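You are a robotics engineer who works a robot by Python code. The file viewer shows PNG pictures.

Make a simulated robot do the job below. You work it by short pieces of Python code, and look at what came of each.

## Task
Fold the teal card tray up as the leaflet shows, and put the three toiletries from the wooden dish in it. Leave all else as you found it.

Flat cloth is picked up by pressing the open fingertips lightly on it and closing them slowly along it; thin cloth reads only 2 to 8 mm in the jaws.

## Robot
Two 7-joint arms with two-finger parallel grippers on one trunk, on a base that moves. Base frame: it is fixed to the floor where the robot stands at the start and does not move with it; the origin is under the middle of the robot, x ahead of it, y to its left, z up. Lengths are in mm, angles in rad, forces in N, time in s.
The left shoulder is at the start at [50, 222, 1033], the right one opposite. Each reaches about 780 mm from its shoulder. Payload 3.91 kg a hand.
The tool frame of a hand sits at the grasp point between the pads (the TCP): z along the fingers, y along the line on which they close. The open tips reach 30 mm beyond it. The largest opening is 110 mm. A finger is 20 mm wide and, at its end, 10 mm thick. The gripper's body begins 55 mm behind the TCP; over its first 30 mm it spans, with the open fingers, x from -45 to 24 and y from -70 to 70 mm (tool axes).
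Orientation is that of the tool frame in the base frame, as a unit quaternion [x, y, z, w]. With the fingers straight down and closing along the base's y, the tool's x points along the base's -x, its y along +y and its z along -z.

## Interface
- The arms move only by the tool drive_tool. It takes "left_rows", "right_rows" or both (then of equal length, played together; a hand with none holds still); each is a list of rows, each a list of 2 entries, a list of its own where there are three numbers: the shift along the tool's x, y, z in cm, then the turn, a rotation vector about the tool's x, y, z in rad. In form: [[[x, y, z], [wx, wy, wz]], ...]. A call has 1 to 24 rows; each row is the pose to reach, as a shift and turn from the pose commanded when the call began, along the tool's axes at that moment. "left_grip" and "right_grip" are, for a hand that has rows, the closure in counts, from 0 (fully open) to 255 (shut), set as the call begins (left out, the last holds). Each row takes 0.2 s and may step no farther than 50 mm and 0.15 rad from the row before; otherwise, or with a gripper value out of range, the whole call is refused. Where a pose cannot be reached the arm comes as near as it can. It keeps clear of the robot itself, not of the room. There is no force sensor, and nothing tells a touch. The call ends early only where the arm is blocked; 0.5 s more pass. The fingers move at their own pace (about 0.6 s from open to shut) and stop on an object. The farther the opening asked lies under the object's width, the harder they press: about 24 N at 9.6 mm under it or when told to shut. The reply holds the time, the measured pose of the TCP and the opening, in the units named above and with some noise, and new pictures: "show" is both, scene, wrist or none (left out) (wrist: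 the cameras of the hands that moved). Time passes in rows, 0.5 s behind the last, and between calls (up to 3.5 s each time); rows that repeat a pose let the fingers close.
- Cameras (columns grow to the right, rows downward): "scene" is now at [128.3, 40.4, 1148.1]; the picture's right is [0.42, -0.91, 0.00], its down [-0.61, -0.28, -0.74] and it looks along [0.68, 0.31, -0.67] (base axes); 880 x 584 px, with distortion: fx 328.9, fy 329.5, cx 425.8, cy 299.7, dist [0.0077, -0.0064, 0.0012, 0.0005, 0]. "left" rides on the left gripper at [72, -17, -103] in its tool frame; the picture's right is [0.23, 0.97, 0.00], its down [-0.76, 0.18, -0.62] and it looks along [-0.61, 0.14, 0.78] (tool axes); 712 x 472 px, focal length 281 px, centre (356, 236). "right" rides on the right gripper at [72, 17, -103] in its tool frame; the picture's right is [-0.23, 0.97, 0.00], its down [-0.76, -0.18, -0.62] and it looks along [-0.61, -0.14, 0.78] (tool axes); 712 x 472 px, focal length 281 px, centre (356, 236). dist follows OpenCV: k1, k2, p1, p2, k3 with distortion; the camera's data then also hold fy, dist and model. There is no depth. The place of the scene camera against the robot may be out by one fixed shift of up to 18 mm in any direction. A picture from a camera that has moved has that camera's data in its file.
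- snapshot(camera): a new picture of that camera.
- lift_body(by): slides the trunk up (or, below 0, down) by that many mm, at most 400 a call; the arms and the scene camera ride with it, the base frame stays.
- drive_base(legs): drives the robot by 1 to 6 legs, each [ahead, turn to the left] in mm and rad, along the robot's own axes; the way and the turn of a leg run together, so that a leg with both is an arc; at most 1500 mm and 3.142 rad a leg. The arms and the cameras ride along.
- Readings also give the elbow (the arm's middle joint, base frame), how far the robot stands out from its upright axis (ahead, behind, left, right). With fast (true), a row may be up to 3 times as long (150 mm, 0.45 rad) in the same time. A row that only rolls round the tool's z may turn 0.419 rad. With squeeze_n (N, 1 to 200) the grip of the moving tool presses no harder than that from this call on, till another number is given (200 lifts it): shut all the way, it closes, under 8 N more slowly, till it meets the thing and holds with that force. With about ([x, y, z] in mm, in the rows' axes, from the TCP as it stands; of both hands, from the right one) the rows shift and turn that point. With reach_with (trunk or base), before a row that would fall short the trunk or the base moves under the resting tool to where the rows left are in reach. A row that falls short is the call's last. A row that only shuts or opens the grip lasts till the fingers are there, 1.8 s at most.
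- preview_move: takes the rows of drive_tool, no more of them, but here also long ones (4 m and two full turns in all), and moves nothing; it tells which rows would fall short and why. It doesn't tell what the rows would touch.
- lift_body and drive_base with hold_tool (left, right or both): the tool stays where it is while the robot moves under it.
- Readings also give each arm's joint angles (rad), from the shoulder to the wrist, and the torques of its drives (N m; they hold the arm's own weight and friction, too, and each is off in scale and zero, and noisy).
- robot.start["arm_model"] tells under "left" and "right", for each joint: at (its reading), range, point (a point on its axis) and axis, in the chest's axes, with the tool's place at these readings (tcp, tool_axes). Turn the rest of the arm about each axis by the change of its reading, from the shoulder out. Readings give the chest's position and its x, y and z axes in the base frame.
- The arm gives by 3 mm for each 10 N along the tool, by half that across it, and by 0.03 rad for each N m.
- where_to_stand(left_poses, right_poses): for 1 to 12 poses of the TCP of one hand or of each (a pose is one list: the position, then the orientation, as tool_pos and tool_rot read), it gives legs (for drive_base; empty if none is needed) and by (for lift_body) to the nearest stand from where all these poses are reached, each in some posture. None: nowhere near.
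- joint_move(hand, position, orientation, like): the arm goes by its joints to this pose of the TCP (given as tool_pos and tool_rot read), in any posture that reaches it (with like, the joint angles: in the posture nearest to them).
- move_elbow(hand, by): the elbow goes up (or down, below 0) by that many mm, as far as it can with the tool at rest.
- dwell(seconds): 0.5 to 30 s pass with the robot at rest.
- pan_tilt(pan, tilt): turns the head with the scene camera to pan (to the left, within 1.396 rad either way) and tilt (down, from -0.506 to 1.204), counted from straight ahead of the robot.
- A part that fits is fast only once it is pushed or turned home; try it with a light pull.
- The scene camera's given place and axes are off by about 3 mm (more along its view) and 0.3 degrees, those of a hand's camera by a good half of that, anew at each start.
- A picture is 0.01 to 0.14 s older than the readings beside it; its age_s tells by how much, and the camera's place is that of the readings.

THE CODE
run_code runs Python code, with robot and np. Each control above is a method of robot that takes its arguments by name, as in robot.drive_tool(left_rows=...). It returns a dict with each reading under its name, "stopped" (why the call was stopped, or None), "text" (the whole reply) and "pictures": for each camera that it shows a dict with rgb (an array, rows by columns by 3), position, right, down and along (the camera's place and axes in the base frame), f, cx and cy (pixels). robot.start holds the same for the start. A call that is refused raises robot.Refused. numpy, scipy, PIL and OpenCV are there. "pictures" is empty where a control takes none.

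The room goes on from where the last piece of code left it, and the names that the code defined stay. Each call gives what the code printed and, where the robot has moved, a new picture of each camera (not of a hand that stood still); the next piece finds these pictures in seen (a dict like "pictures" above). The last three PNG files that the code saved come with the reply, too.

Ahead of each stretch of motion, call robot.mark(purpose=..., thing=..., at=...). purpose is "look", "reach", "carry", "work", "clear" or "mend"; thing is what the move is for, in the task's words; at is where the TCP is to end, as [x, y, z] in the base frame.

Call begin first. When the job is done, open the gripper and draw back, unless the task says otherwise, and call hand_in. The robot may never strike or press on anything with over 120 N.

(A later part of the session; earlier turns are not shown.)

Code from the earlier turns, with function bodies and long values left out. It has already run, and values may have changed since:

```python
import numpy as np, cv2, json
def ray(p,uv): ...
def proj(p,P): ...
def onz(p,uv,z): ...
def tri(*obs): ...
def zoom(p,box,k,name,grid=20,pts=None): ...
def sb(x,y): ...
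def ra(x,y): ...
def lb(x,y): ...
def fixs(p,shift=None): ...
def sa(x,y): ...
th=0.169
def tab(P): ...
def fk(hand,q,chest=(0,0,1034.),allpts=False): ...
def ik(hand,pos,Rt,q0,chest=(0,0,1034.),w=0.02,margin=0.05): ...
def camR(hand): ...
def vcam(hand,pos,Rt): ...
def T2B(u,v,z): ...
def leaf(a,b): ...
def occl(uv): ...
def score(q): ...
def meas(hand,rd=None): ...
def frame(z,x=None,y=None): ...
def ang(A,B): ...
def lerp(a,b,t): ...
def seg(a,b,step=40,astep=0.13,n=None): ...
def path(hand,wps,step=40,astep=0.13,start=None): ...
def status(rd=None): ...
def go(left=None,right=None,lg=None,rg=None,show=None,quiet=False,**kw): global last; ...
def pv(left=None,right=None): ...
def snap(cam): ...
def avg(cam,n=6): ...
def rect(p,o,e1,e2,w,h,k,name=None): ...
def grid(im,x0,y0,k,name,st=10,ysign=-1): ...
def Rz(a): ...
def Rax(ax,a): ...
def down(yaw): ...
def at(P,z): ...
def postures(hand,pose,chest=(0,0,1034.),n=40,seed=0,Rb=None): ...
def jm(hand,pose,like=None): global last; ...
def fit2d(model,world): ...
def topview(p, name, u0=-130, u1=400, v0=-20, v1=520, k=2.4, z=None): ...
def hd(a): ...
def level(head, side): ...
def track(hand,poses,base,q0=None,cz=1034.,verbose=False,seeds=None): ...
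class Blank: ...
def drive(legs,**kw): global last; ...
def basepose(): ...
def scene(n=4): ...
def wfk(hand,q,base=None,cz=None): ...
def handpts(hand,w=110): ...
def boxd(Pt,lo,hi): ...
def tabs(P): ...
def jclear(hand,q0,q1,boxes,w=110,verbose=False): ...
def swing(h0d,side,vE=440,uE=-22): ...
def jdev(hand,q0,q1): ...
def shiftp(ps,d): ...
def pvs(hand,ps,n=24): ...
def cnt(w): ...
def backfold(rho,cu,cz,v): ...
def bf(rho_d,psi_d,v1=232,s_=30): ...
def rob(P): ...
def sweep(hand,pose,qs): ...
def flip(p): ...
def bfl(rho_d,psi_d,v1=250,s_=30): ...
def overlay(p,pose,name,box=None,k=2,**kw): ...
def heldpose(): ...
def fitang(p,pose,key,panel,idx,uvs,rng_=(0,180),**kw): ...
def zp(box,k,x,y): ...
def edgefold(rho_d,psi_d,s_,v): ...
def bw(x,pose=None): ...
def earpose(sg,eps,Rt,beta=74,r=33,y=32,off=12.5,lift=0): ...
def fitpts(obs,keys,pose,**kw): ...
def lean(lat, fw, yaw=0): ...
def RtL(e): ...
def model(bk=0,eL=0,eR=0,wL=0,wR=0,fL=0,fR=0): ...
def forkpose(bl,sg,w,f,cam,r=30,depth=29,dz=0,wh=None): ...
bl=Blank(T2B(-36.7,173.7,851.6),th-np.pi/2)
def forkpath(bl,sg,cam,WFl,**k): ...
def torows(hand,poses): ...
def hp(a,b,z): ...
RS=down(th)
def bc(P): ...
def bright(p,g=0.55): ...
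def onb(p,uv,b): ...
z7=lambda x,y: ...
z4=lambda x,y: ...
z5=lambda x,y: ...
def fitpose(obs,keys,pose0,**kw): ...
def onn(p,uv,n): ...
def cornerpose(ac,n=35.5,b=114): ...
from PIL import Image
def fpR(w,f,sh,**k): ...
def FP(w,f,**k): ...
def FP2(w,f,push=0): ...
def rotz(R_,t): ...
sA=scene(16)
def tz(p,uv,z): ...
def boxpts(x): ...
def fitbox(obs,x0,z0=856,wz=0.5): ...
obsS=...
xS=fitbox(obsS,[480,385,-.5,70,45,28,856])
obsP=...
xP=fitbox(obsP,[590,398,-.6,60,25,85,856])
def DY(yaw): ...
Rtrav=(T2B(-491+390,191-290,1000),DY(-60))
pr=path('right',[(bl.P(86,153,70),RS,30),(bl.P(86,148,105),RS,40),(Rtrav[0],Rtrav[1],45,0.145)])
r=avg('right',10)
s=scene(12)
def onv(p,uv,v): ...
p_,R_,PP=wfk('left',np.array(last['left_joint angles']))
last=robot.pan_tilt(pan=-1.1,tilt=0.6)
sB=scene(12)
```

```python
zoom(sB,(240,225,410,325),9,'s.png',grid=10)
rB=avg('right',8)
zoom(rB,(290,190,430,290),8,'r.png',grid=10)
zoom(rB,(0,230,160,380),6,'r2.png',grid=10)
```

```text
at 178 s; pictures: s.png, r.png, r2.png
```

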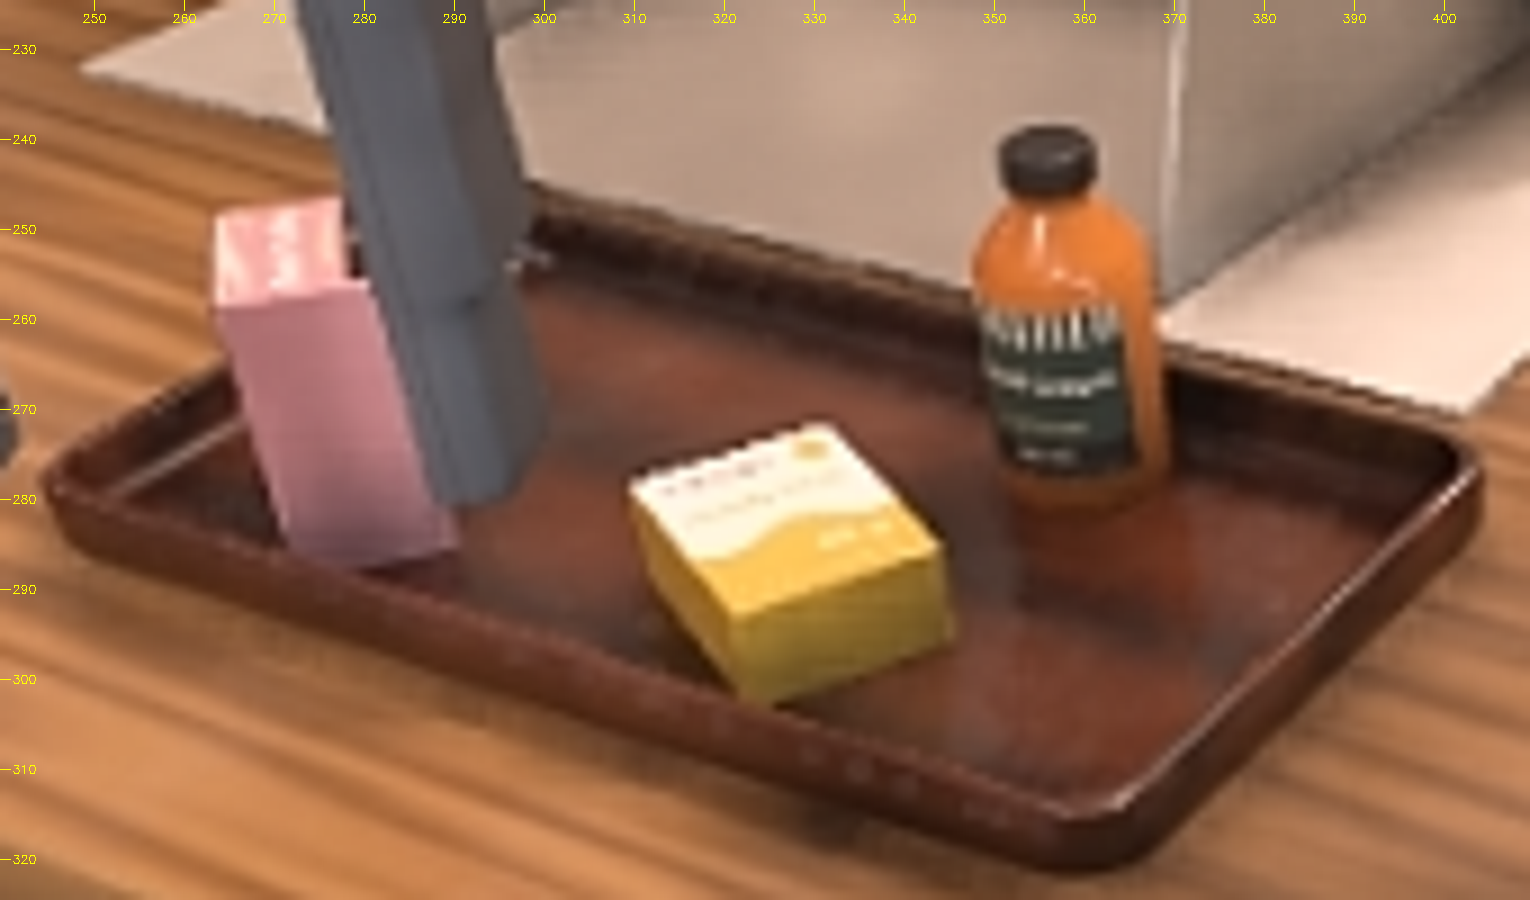

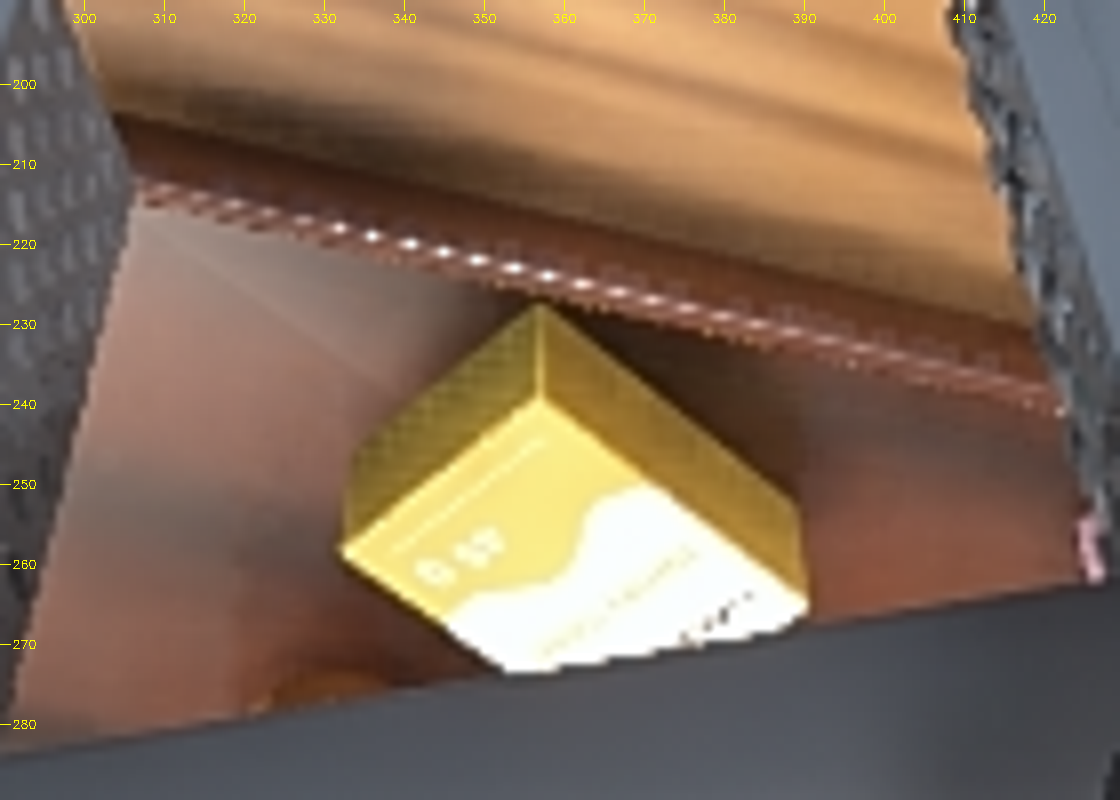

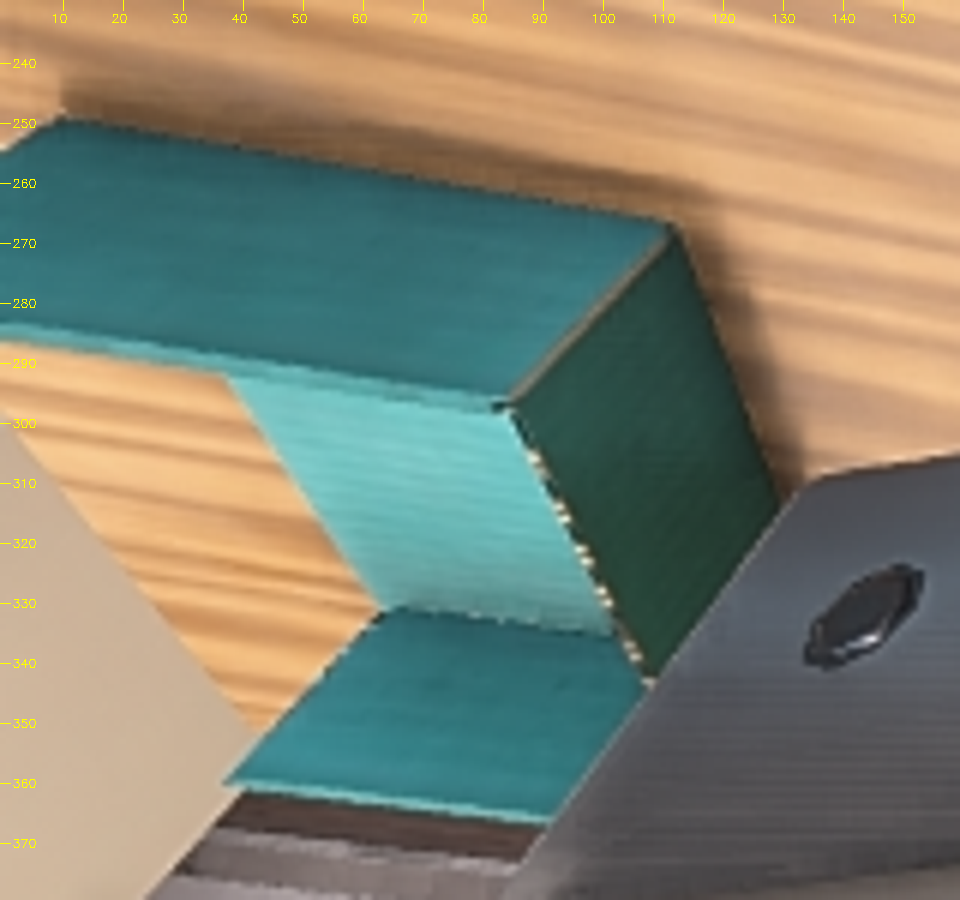

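```python
oB=[(sB,(-1,1,1),(321.5,292.8)),(sB,(-1,-1,1),(344,285)),(sB,(1,-1,1),(331,271.3)),(sB,(1,1,1),(309.3,278)),(sB,(-1,-1,0),(345.5,295))]
oR=[(rB,(-1,1,1),(357,239)),(rB,(-1,-1,1),(331.7,258.5)),(rB,(1,1,1),(390.7,265.3)),(rB,(-1,1,0),(357,227.3)),(rB,(-1,-1,0),(333.5,246)),(rB,(1,1,0),(389.3,253))]
print('soap');x=fitbox(oB,xS);x=fitbox(oR,xS);x=fitbox(oB+oR,xS,wz=0.01);x=fitbox(obsS+oB,xS,wz=0.01);xS2=fitbox(obsS+oB+oR,xS,wz=0.01)
oP=[(sB,(1,1,1),(263.6,248.2)),(sB,(1,-1,1),(277.3,246.3)),(sB,(-1,1,1),(263.8,258.5)),(sB,(-1,-1,1),(280.5,256.3)),(sB,(-1,-1,0),(290.3,285.3))]
print('pink');x=fitbox(oP,xP);xP2=fitbox(obsP+oP,xP,wz=0.01)
X,e=tri((sA,(389.3,62.5)),(sB,(355.8,241)));print('cap',tab(X).round(1),e)
print('bottle foot near',tab(onz(sB,(360.5,282),856)).round(1),tab(onz(sA,(391,103),856)).round(1))
d=np.linalg.norm(T2B(453,322,900)-sB['position']);print('dia',(368.3-347.7)/329*((T2B(453,322,900)-sB['position'])@sB['along']))
print('tray',[tab(onz(rB,uv,z)).round(1) for uv,z in [((111.5,266.5),851),((10,249),851),((63,331),852.4),((37,360),899),((84.5,296.5),899)]])
print('rib foot',tz(sB,(368.7,259.5),853),'stand corner',tz(sB,(402.5,270.5),852),tz(sB,(442,234),852))
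ru=tab(onz(sB,(368.7,259.5),853))[0]
o,d=ray(sB,(376,145));o2=tab(o);d2=tab(o+d)-o2;print('rib top',(o2+d2*(ru-o2[0])/d2[0]).round())
```

```text
soap
[473.1 380.4 -28.7  56.   38.6  19.4 856. ] 0.19
[472.6 387.7 -29.6  53.9  38.9  20.7 856. ] 0.3
[473.3 383.3 -29.3  54.7  40.1  22.  852.3] 2.45
[470.4 383.2 -28.1  54.5  38.6  20.5 856.9] 0.54
[472.8 384.5 -29.3  54.3  40.   21.2 854.4] 2.52
pink
[571.3 392.6 -38.5  42.3  24.8  58.2 856. ] 1.28
[568.5 394.6 -37.7  42.6  24.5  52.6 863.6] 2.49
cap [449.4 319.5 929. ] [0.4, 0.4]
bottle foot near [441.2 331.5 856. ] [436.9 320.1 856. ]
dia 35.94338051081952
tray [array([177.9, 272.4, 851. ]), array([ 68.2, 272.5, 851. ]), array([ 68.8,  96.7, 852.4]), array([ 69.1,  96. , 899. ]), array([180.3, 273.3, 899. ])]
rib foot [480. 248. 853.] stand corner [397. 256. 852.] [399.  64. 852.]
rib top [ 480.  189. 1056.]
at 178 s; pictures: none, as the robot has not moved
```

```python
Rb_=DY(-72)
pr=path('right',[(T2B(451,380,985),DY(-70),40),(T2B(449.5,326,968),Rb_,28)])
print(pvs('right',pr+[(T2B(449.5,320,902),Rb_),(T2B(440,330,966),Rb_),(T2B(330,310,968),DY(-80)),(T2B(135,235,966),DY(-90)),(T2B(135,235,898),DY(-90))]))
robot.mark(purpose='reach',thing='orange bottle',at=[float(x) for x in T2B(449.5,320,902)])
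go(right=pr)
r=avg('right',8); s=scene(6)
zoom(r,(220,40,560,300),4,'r.png',grid=20)
zoom(s,(240,130,440,325),5,'s.png',grid=10)
```

```text
every row is in reach
left pos [634.  974.7 856.9] err [0.4 0.1 0.2] aerr [0. 0. 0.] w 64.2 q [-0.426, 0.817, -0.096, 2.388, 2.7, 0.295, -0.209] elb [186.7, 1133.7, 834.9] tq [2.75, 6.2, 3.02, 3.72, -0.22, -0.48, -0.02]
right pos [751.  281.  969.4] err [2.7 1.  1.4] aerr [-0.001  0.003 -0.002] w 56.4 q [1.984, 1.297, -1.677, 1.417, 1.639, -1.881, 1.361] elb [480.2, 227.4, 1070.0] tq [8.4, -3.77, 5.76, 0.01, -0.05, -0.02, 0.21]
t 180.2 stopped None chest [268.2, 701.6, 1032.4]
at 180 s; pictures: scene, right, r.png, s.png
```

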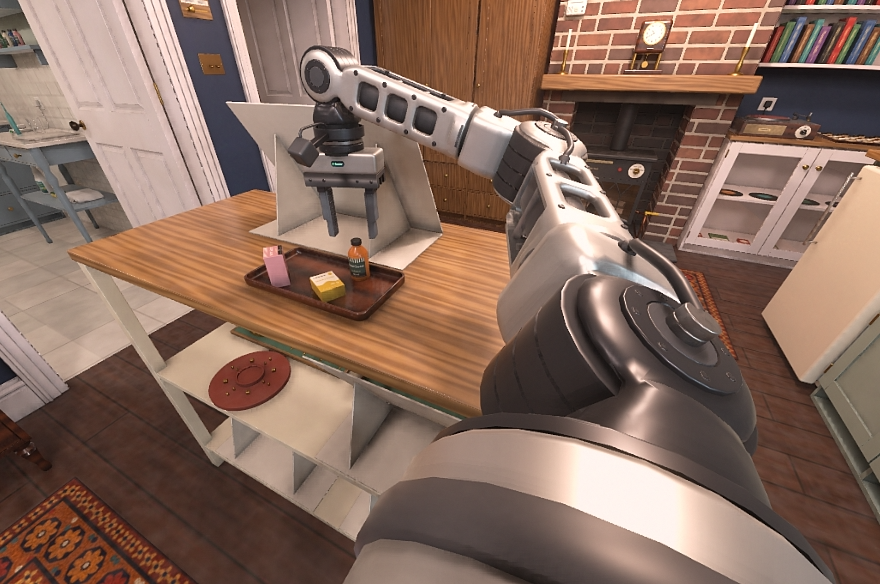

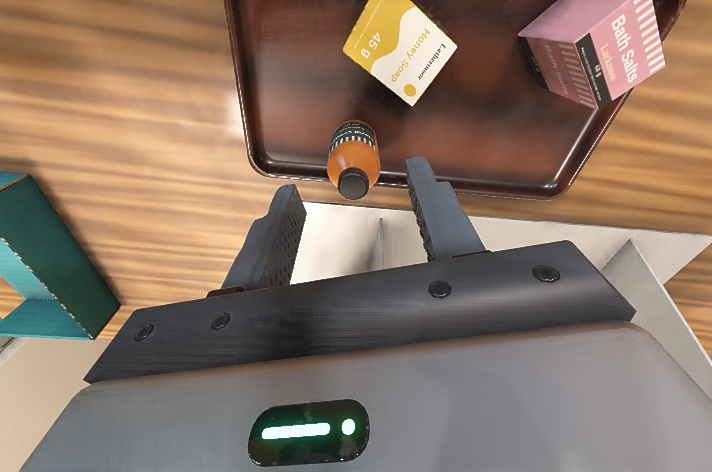

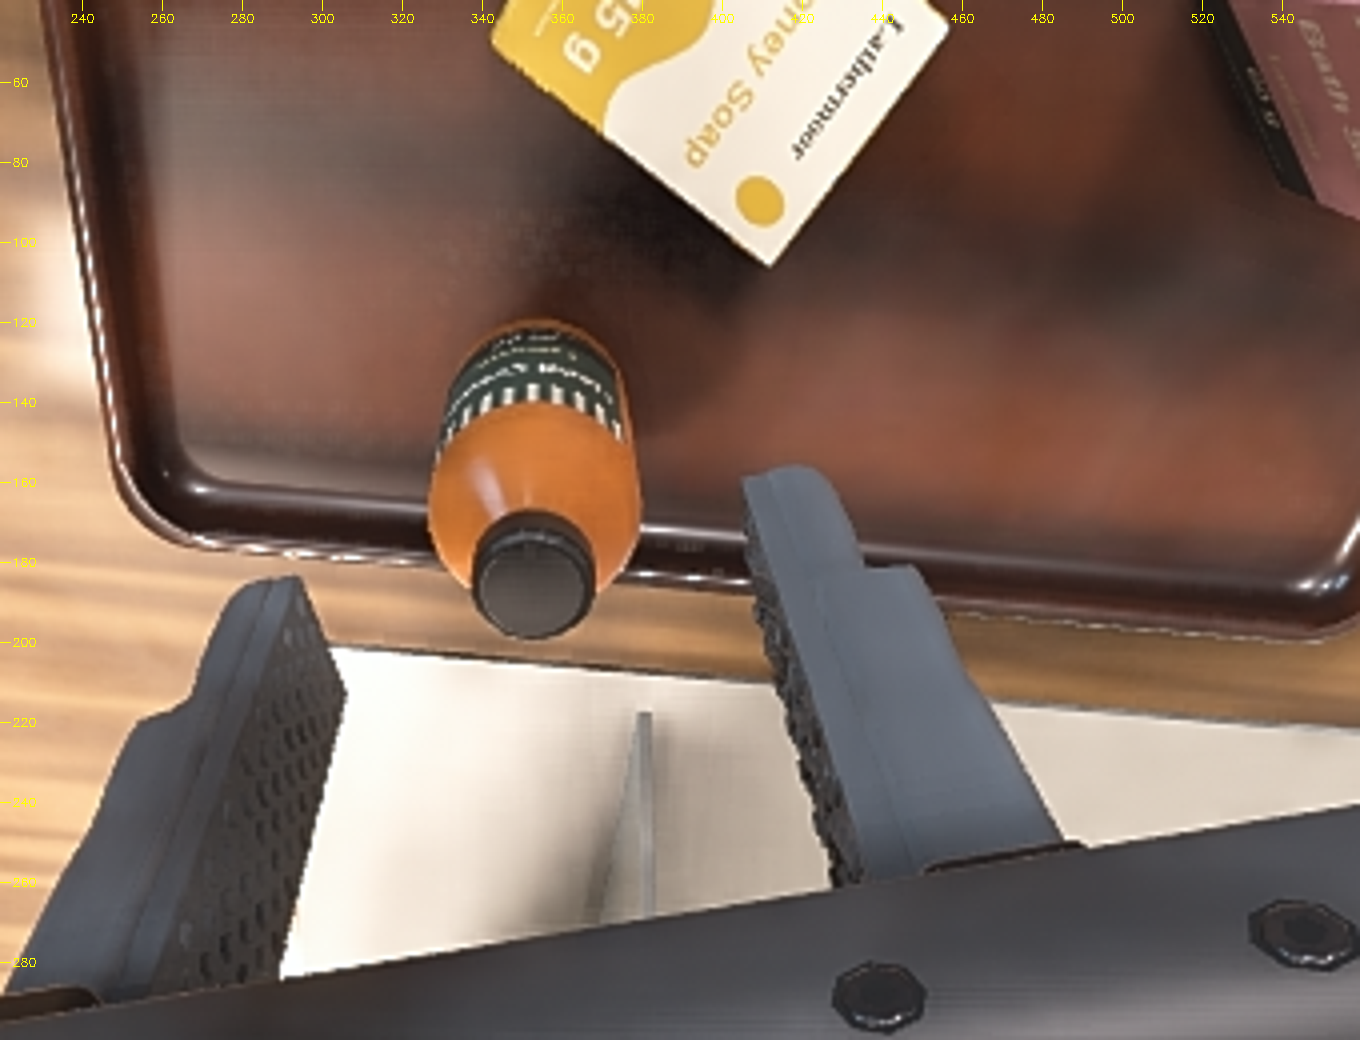

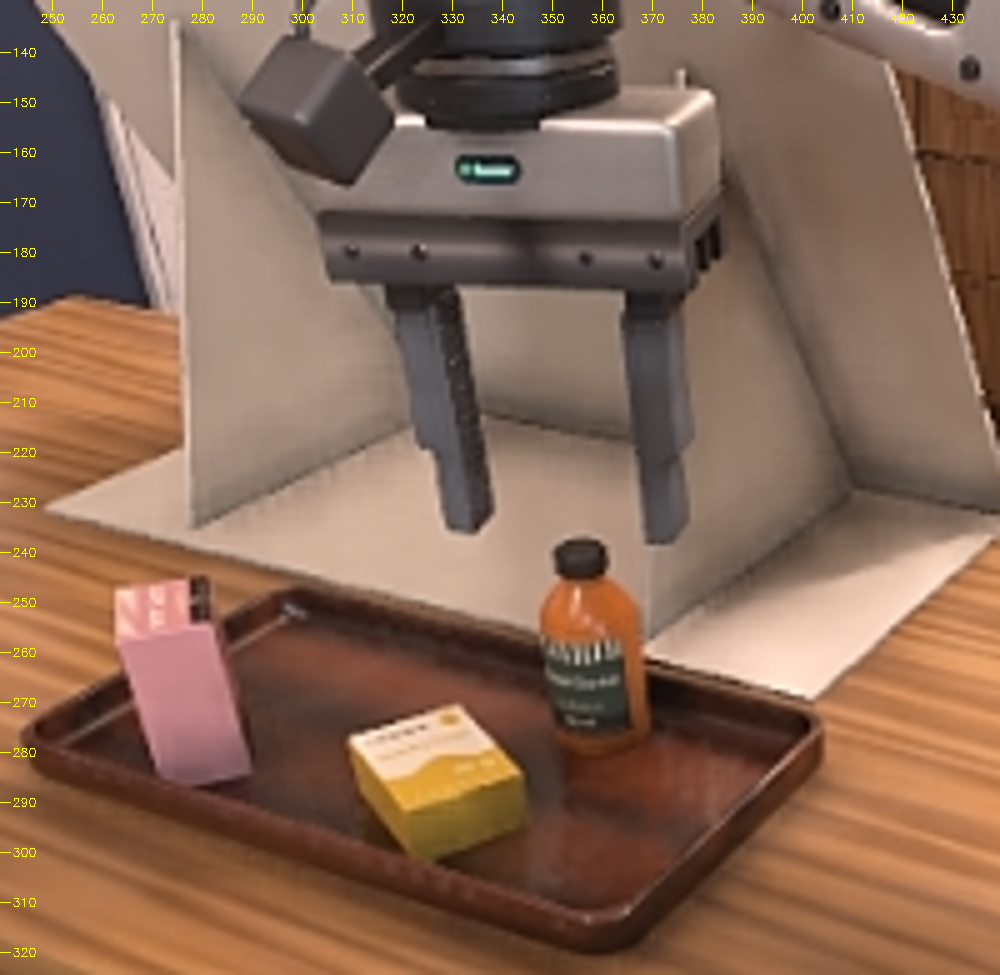

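```python
rC=r
def unb(p):
    q=dict(p);q['cx']=p['cx']-3.5;return q
rCu=unb(rC); rBu=unb(rB)
print('cap',tab(onz(rCu,(353,186),929)).round(1),[tab(x).round(1) if i==0 else x for i,x in enumerate(tri((rCu,(353,186)),(s,(355.7,239.3))))])
print('foot near',tab(onz(rCu,(354,119),856)).round(1),'shoulder',tab(onz(rCu,(326.5,166),905)).round(1),tab(onz(rCu,(379.7,166),905)).round(1))
zoom(rC,(500,0,700,130),7,'r.png',grid=10)
oC=[(rCu,(-1,-1,1),(342.3,49.5)),(rCu,(1,-1,1),(411.7,106)),(rCu,(1,1,1),(457,46.3))]
oRu=[(rBu,k,uv) for p,k,uv in oR]
xS3=fitbox(oC+oRu,xS,wz=0.05)
print('tray',[tab(onz(rCu,uv,z)).round(1) for uv,z in [((29,173),851),((120,305),851),((93,340),898)]])
```

```text
cap [453.9 322.4 929. ] [array([452.4, 319.2, 927.3]), [2.6, 2.6]]
foot near [453.2 338.  856. ] shoulder [437.1 322.1 905. ] [470.6 325.  905. ]
[476.5 385.1 -30.2  54.2  40.   20.6 852.1] 1.22
tray [array([180.9, 268.8, 851. ]), array([181.4,  89.2, 851. ]), array([181. ,  87.5, 898. ])]
at 180 s; pictures: r.png
```

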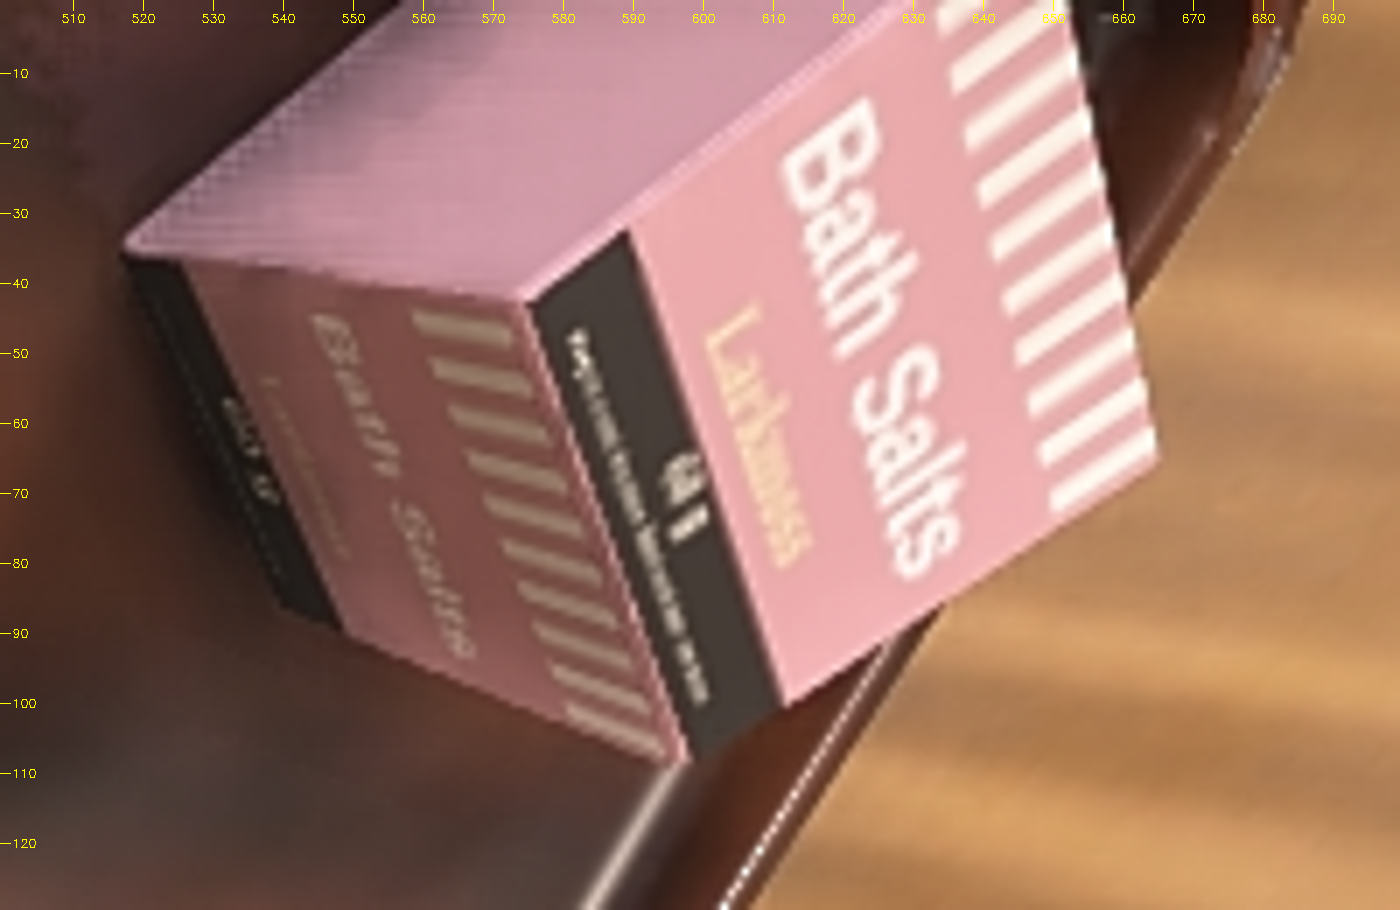

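```python
oPc=[(rCu,(-1,-1,1),(574.5,42.3)),(rCu,(1,-1,1),(597.5,109)),(rCu,(1,1,1),(665.3,65.3)),(rCu,(-1,-1,0),(517,34.7)),(rCu,(1,-1,0),(539.5,86))]
xP3=fitbox(oPc,xP2,z0=854); 
gb=T2B(453.5,321.5,902)
go(right=path('right',[(T2B(453.5,321.5,945),Rb_,25),(gb,Rb_,22)]),quiet=True)
go(right=[(gb,Rb_)],rg=255,squeeze_n=15)
robot.mark(purpose='carry',thing='orange bottle into the card tray',at=[float(x) for x in T2B(135,232,898.5)])
pr=path('right',[(T2B(453,322,925),Rb_,23),(T2B(440,326,958),Rb_,36),(T2B(400,328,968),DY(-74),42),(T2B(320,312,970),DY(-80),42),(T2B(180,248,968),DY(-90),42),(T2B(140,234,964),DY(-90),22)])
print(pvs('right',pr))
go(right=pr)
r=avg('right',8)
zoom(r,(100,0,620,300),3,'r.png',grid=20)
```

```text
[575.1 394.4 -43.   39.1  29.6  58.9 854. ] 0.15
left pos [634.  974.6 856.9] err [0.4 0.  0.2] aerr [0. 0. 0.] w 64.2 q [-0.428, 0.817, -0.096, 2.388, 2.7, 0.295, -0.209] elb [183.9, 1132.8, 834.9] tq [2.81, 6.73, 2.86, 3.8, -0.23, -0.39, -0.03]
right pos [754.6 274.7 903.2] err [ 1.6 -1.5  1.2] aerr [-0.001  0.003 -0.002] w 33.2 q [1.847, 1.34, -1.709, 1.461, 1.618, -1.712, 1.356] elb [475.6, 222.2, 1055.0] tq [8.48, -2.63, 5.82, -0.12, 0.05, -0.03, 0.18]
t 182.3 stopped None chest [268.2, 701.5, 1032.4]
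every row is in reach
left pos [633.9 974.6 856.9] err [0.3 0.  0.2] aerr [0. 0. 0.] w 64.2 q [-0.429, 0.803, -0.093, 2.382, 2.719, 0.284, -0.239] elb [184.7, 1131.0, 836.2] tq [2.55, 6.31, 3.01, 3.82, -0.21, -0.45, -0.02]
right pos [459.2 135.3 965.9] err [ 0.6 -1.9  1.9] aerr [0.001 0.002 0.002] w 32.9 q [1.319, 2.342, -1.122, 1.819, 1.812, -1.782, 1.087] elb [197.6, 241.7, 1089.0] tq [-3.59, 2.98, 5.89, -1.51, -0.06, -0.15, 0.21]
t 185.4 stopped None chest [267.6, 703.1, 1034.1]
at 185 s; pictures: scene, right, r.png
```

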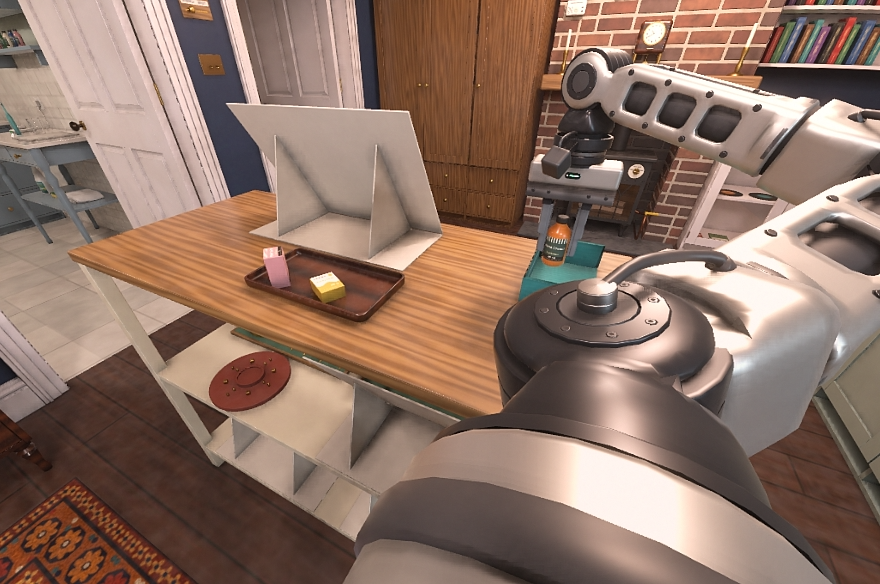

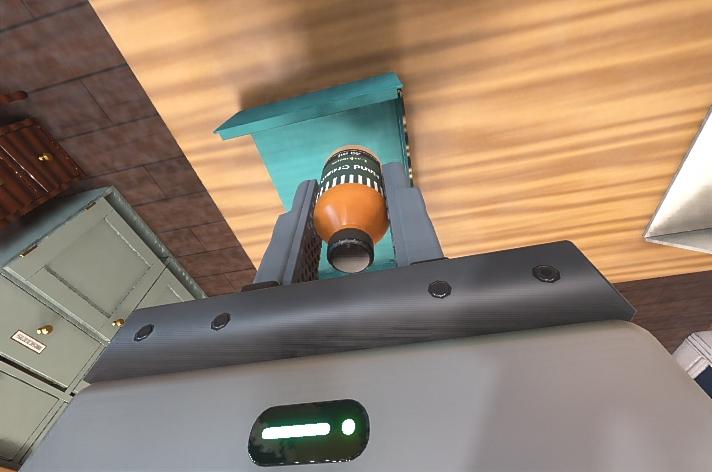

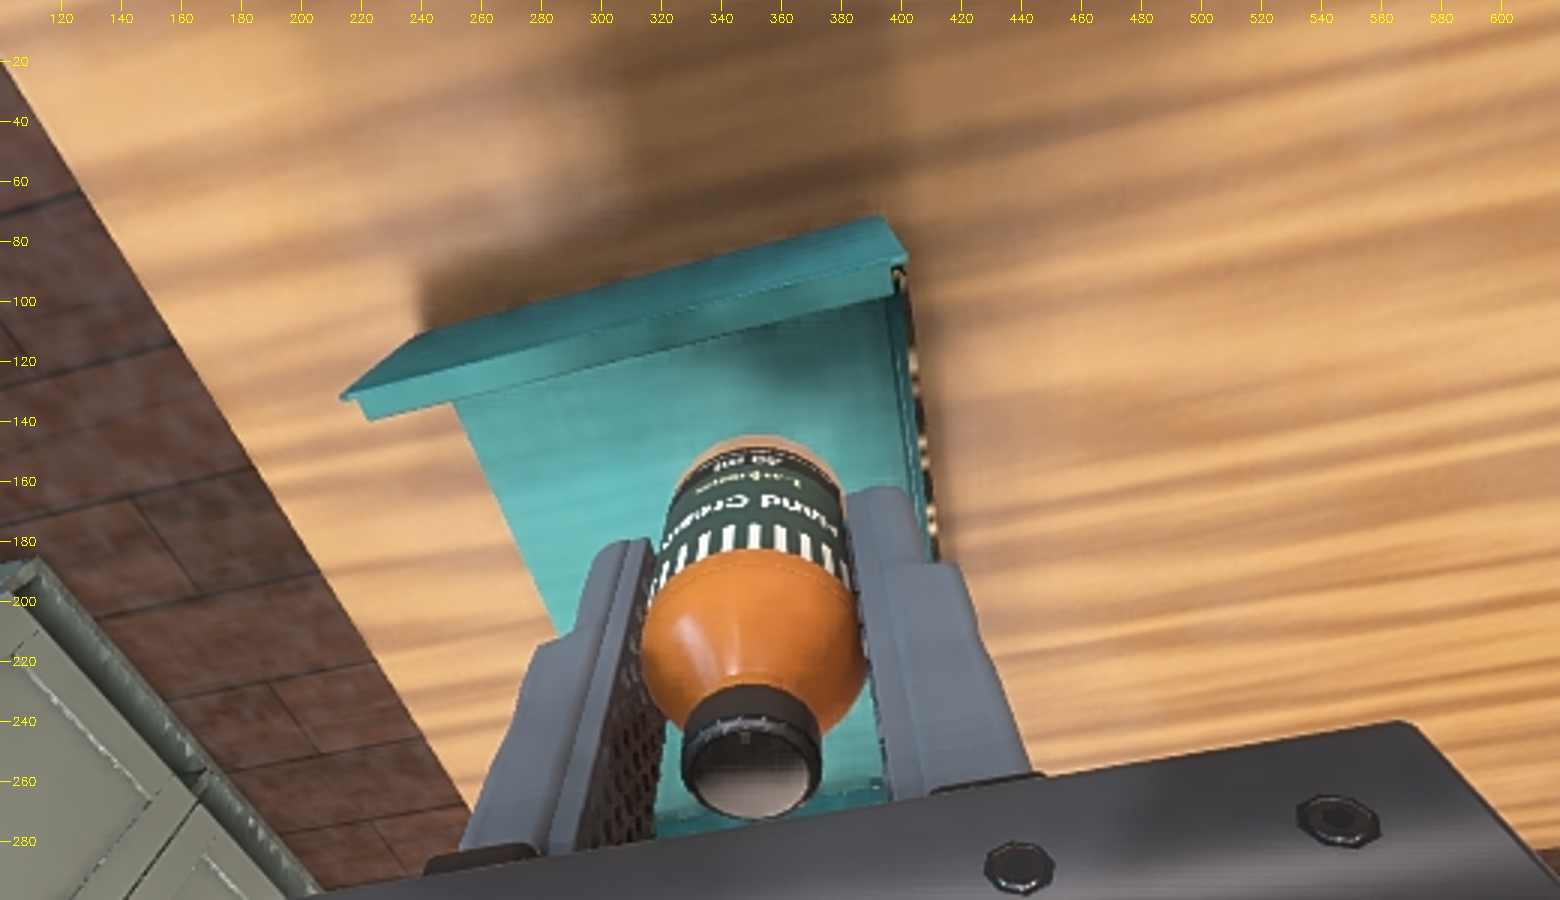

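```python
ru=unb(r)
for nm,uv,z in [('Ltop back',(402,86),899),('Ltop front',(213,132),899),('Lfoot back',(392.5,71.5),851),('Lfoot front',(238,111),851),('backtop',(411,184),898),('front edge',(285,210),852),('Rfoot',(330,266),852.4)]:
    print(nm,tab(onz(ru,uv,z)).round(1))
print('cap',tab(onz(ru,(350.5,257),965.9+25.5)).round(1),tab(meas('right')[0]).round(1))
```

```text
Ltop back [177.5 267.  899. ]
Ltop front [ 64.8 267.7 899. ]
Lfoot back [177.7 267.  851. ]
Lfoot front [ 64.2 267.3 851. ]
backtop [176.5 206.  898. ]
front edge [ 66.2 179.1 852. ]
Rfoot [ 87.  101.  852.4]
cap [141.5 234.  991.4] [140.2 232.  965.9]
at 185 s; pictures: none, as the robot has not moved
```

```python
RT=DY(-90)
pb=T2B(132,233,898.5)
go(right=path('right',[(T2B(132,233,940),RT,26),(T2B(132,233,908),RT,18),(pb,RT,6)]))
robot.mark(purpose='clear',thing='orange bottle',at=[float(x) for x in T2B(132,233,968)])
go(right=[(pb,RT)],rg=cnt(48),squeeze_n=200,quiet=True)
r1=avg('right',4)
Rp=DY(-43)
pr=path('right',[(T2B(132,233,930),RT,32),(T2B(134,234,966),RT,38),(T2B(165,250,974),DY(-87),40),(T2B(330,335,974),DY(-68),45),(T2B(500,388,970),DY(-50),45),(T2B(566,400,958),Rp,35)])
print(len(pr),pvs('right',pr+[(T2B(575,394,906),Rp)]))
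robot.mark(purpose='reach',thing='pink box of bath salts',at=[float(x) for x in T2B(575,394,906)])
go(right=pr)
r=avg('right',8); s=scene(6)
zoom(r,(220,40,560,300),4,'r.png',grid=20)
zoom(r1,(100,0,620,300),2.5,'r1.png',grid=20)
```

```text
left pos [633.9 974.7 856.9] err [0.3 0.1 0.2] aerr [0. 0. 0.] w 64.2 q [-0.429, 0.803, -0.093, 2.382, 2.719, 0.284, -0.239] elb [184.7, 1131.0, 836.2] tq [2.72, 6.29, 2.82, 3.8, -0.24, -0.51, -0.04]
right pos [454.5 133.3 899.3] err [ 3.6 -1.6  0.8] aerr [0.    0.    0.002] w 32.9 q [1.374, 2.374, -1.351, 1.885, 1.73, -1.606, 1.077] elb [187.7, 240.6, 1078.2] tq [-3.66, 3.14, 5.22, -0.35, 0.12, 0.07, 0.22]
t 186.6 stopped None chest [267.6, 703.2, 1034.2]
14 every row is in reach
left pos [633.8 974.5 857. ] err [ 0.2 -0.1  0.3] aerr [0. 0. 0.] w 64.2 q [-0.429, 0.805, -0.094, 2.382, 2.714, 0.286, -0.232] elb [185.0, 1128.8, 835.7] tq [2.48, 6.64, 2.95, 3.82, -0.18, -0.52, -0.03]
right pos [854.3 373.5 957. ] err [ 3.6  1.  -1. ] aerr [-0.005  0.006 -0.001] w 47.7 q [1.669, 0.852, -1.311, 1.014, 1.442, -1.894, 0.88] elb [585.7, 312.4, 1060.4] tq [13.17, -0.03, 4.95, 1.16, -0.02, 0.05, 0.21]
t 191.3 stopped None chest [267.4, 703.0, 1033.9]
at 191 s; pictures: scene, right, r.png, r1.png
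```

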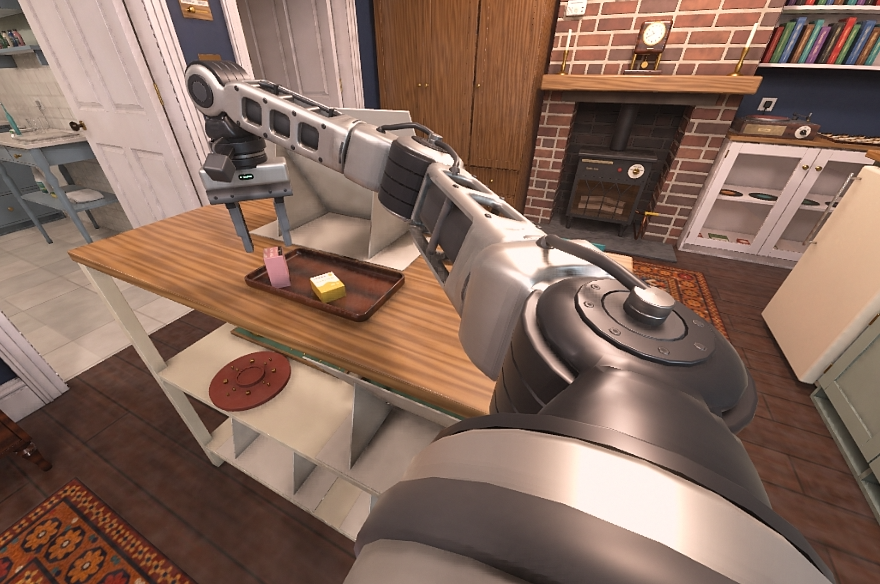

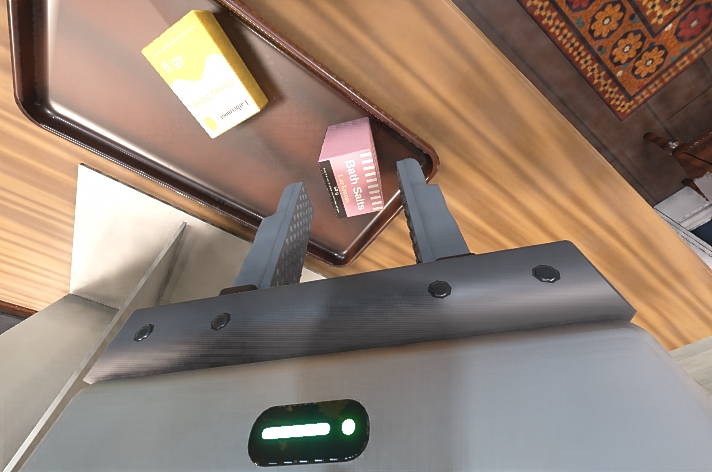

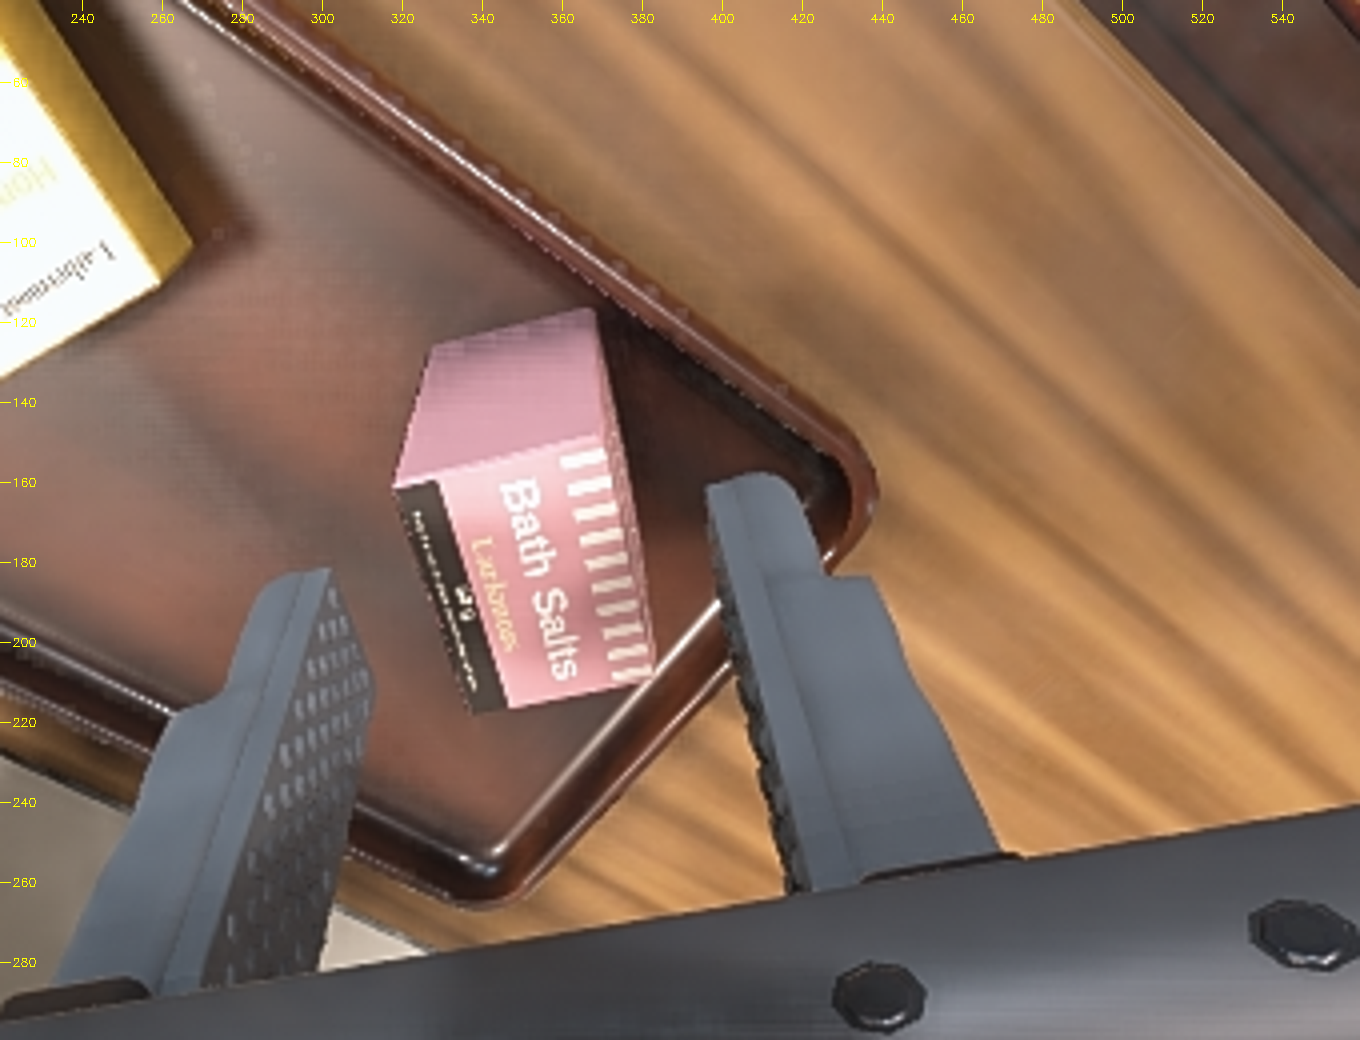

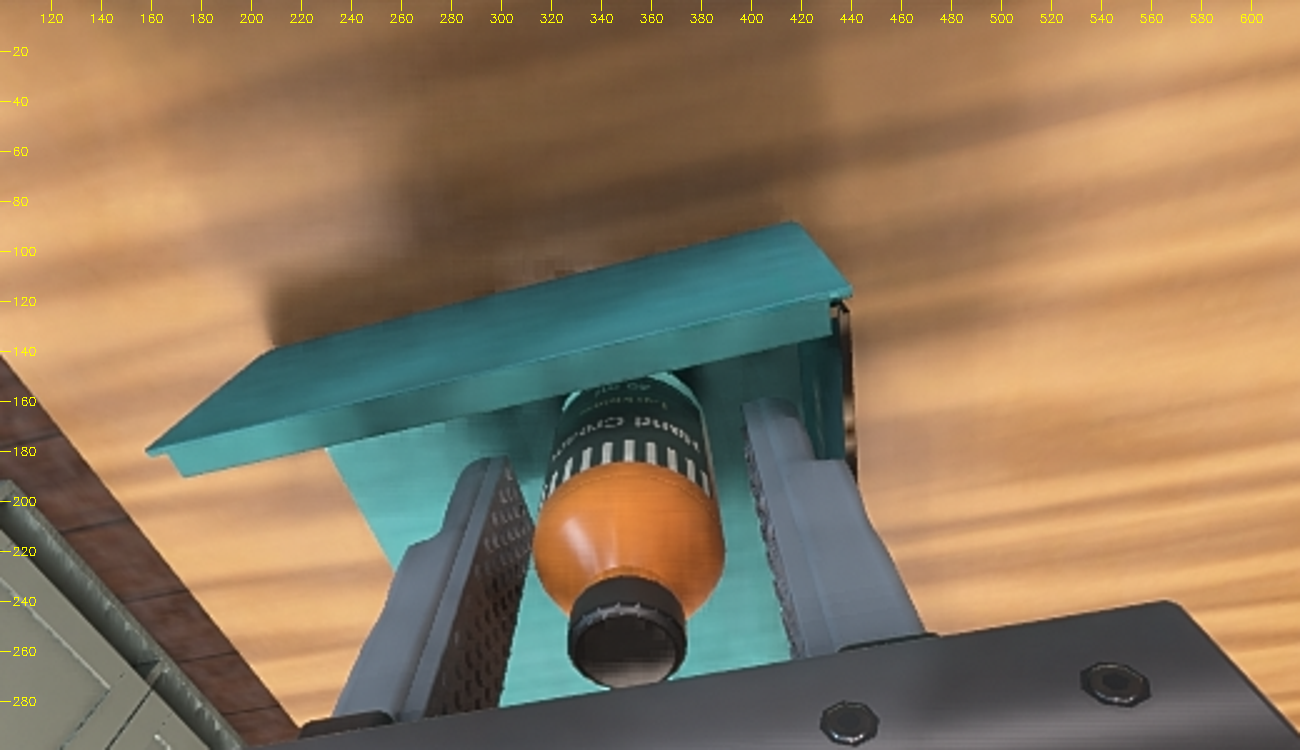

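```python
rD=unb(r)
oPd=[(rD,(-1,-1,1),(317.7,161)),(rD,(-1,1,1),(371,147.5)),(rD,(1,1,1),(384.5,209.5)),(rD,(1,-1,1),(337.5,218)),(rD,(-1,-1,0),(327.5,125.5)),(rD,(-1,1,0),(368,116))]
x=fitbox(oPd,xP3,z0=854); xP4=fitbox(oPd+oPc,xP3,z0=854,wz=0.02)
oSd=[(rD,(-1,-1,1),(141,50)),(rD,(-1,1,1),(192,10)),(rD,(1,1,1),(260,110.5)),(rD,(1,-1,1),(212.5,139)),(rD,(1,1,0),(268,100.5))]
xS4=fitbox(oSd+oC+oRu,xS3,z0=854,wz=0.02)
```

```text
[572.8 395.3 -42.3  39.8  29.8  59.9 854. ] 0.62
[573.2 395.  -42.3  39.9  29.5  58.3 856. ] 1.76
[474.6 386.3 -29.7  53.9  38.9  23.7 854.2] 2.57
at 191 s; pictures: none, as the robot has not moved
```

```python
Rp=DY(-42.3); gp=T2B(571.5,395,906)
go(right=path('right',[(T2B(571.5,395,940),Rp,22),(gp,Rp,18)]),quiet=True)
go(right=[(gp,Rp)],rg=255,squeeze_n=15)
zg=meas('right')[0][2]; print(tab(meas('right')[0]))
robot.mark(purpose='carry',thing='pink box of bath salts into the card tray',at=[float(x) for x in T2B(129,122,904)])
pr=path('right',[(T2B(571,395,930),Rp,25),(T2B(552,392,962),DY(-44),40),(T2B(440,368,972),DY(-57),43),(T2B(320,310,972),DY(-72),45),(T2B(170,160,972),DY(-89),43),(T2B(133,125,968),RT,28)])
print(len(pr),pvs('right',pr+[(T2B(129,122,904),RT)]))
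go(right=pr)
r=avg('right',8)
zoom(r,(100,0,620,300),3,'r.png',grid=20)
```

```text
left pos [633.9 974.6 856.9] err [0.3 0.  0.2] aerr [0. 0. 0.] w 64.2 q [-0.429, 0.805, -0.094, 2.382, 2.714, 0.286, -0.232] elb [185.0, 1128.8, 835.7] tq [2.62, 6.54, 2.88, 3.79, -0.2, -0.45, -0.01]
right pos [860.6 371.  903.8] err [ 3.7  2.5 -2.2] aerr [-0.004  0.001  0.006] w 29.5 q [1.553, 0.876, -1.306, 1.047, 1.429, -1.784, 0.866] elb [585.5, 308.2, 1034.6] tq [13.01, 1.29, 5.28, 0.81, -0.02, -0.04, 0.17]
t 193.5 stopped None chest [267.6, 703.1, 1033.9]
[575.548 396.848 903.8  ]
15 every row is in reach
left pos [634.  974.7 856.7] err [0.4 0.1 0. ] aerr [0. 0. 0.] w 64.2 q [-0.429, 0.803, -0.094, 2.381, 2.712, 0.284, -0.232] elb [185.0, 1128.8, 835.7] tq [2.65, 6.09, 3.03, 3.75, -0.2, -0.39, -0.03]
right pos [472.3  27.6 967.8] err [ 2.2 -1.  -0.2] aerr [-0.003 -0.     0.002] w 29.5 q [1.134, 2.149, -1.086, 1.276, 1.763, -1.74, 0.747] elb [257.7, 213.5, 1105.8] tq [-2.09, 7.09, 5.43, -0.98, -0.05, 0.06, 0.21]
t 197.0 stopped None chest [267.7, 703.2, 1034.5]
at 197 s; pictures: scene, right, r.png
```

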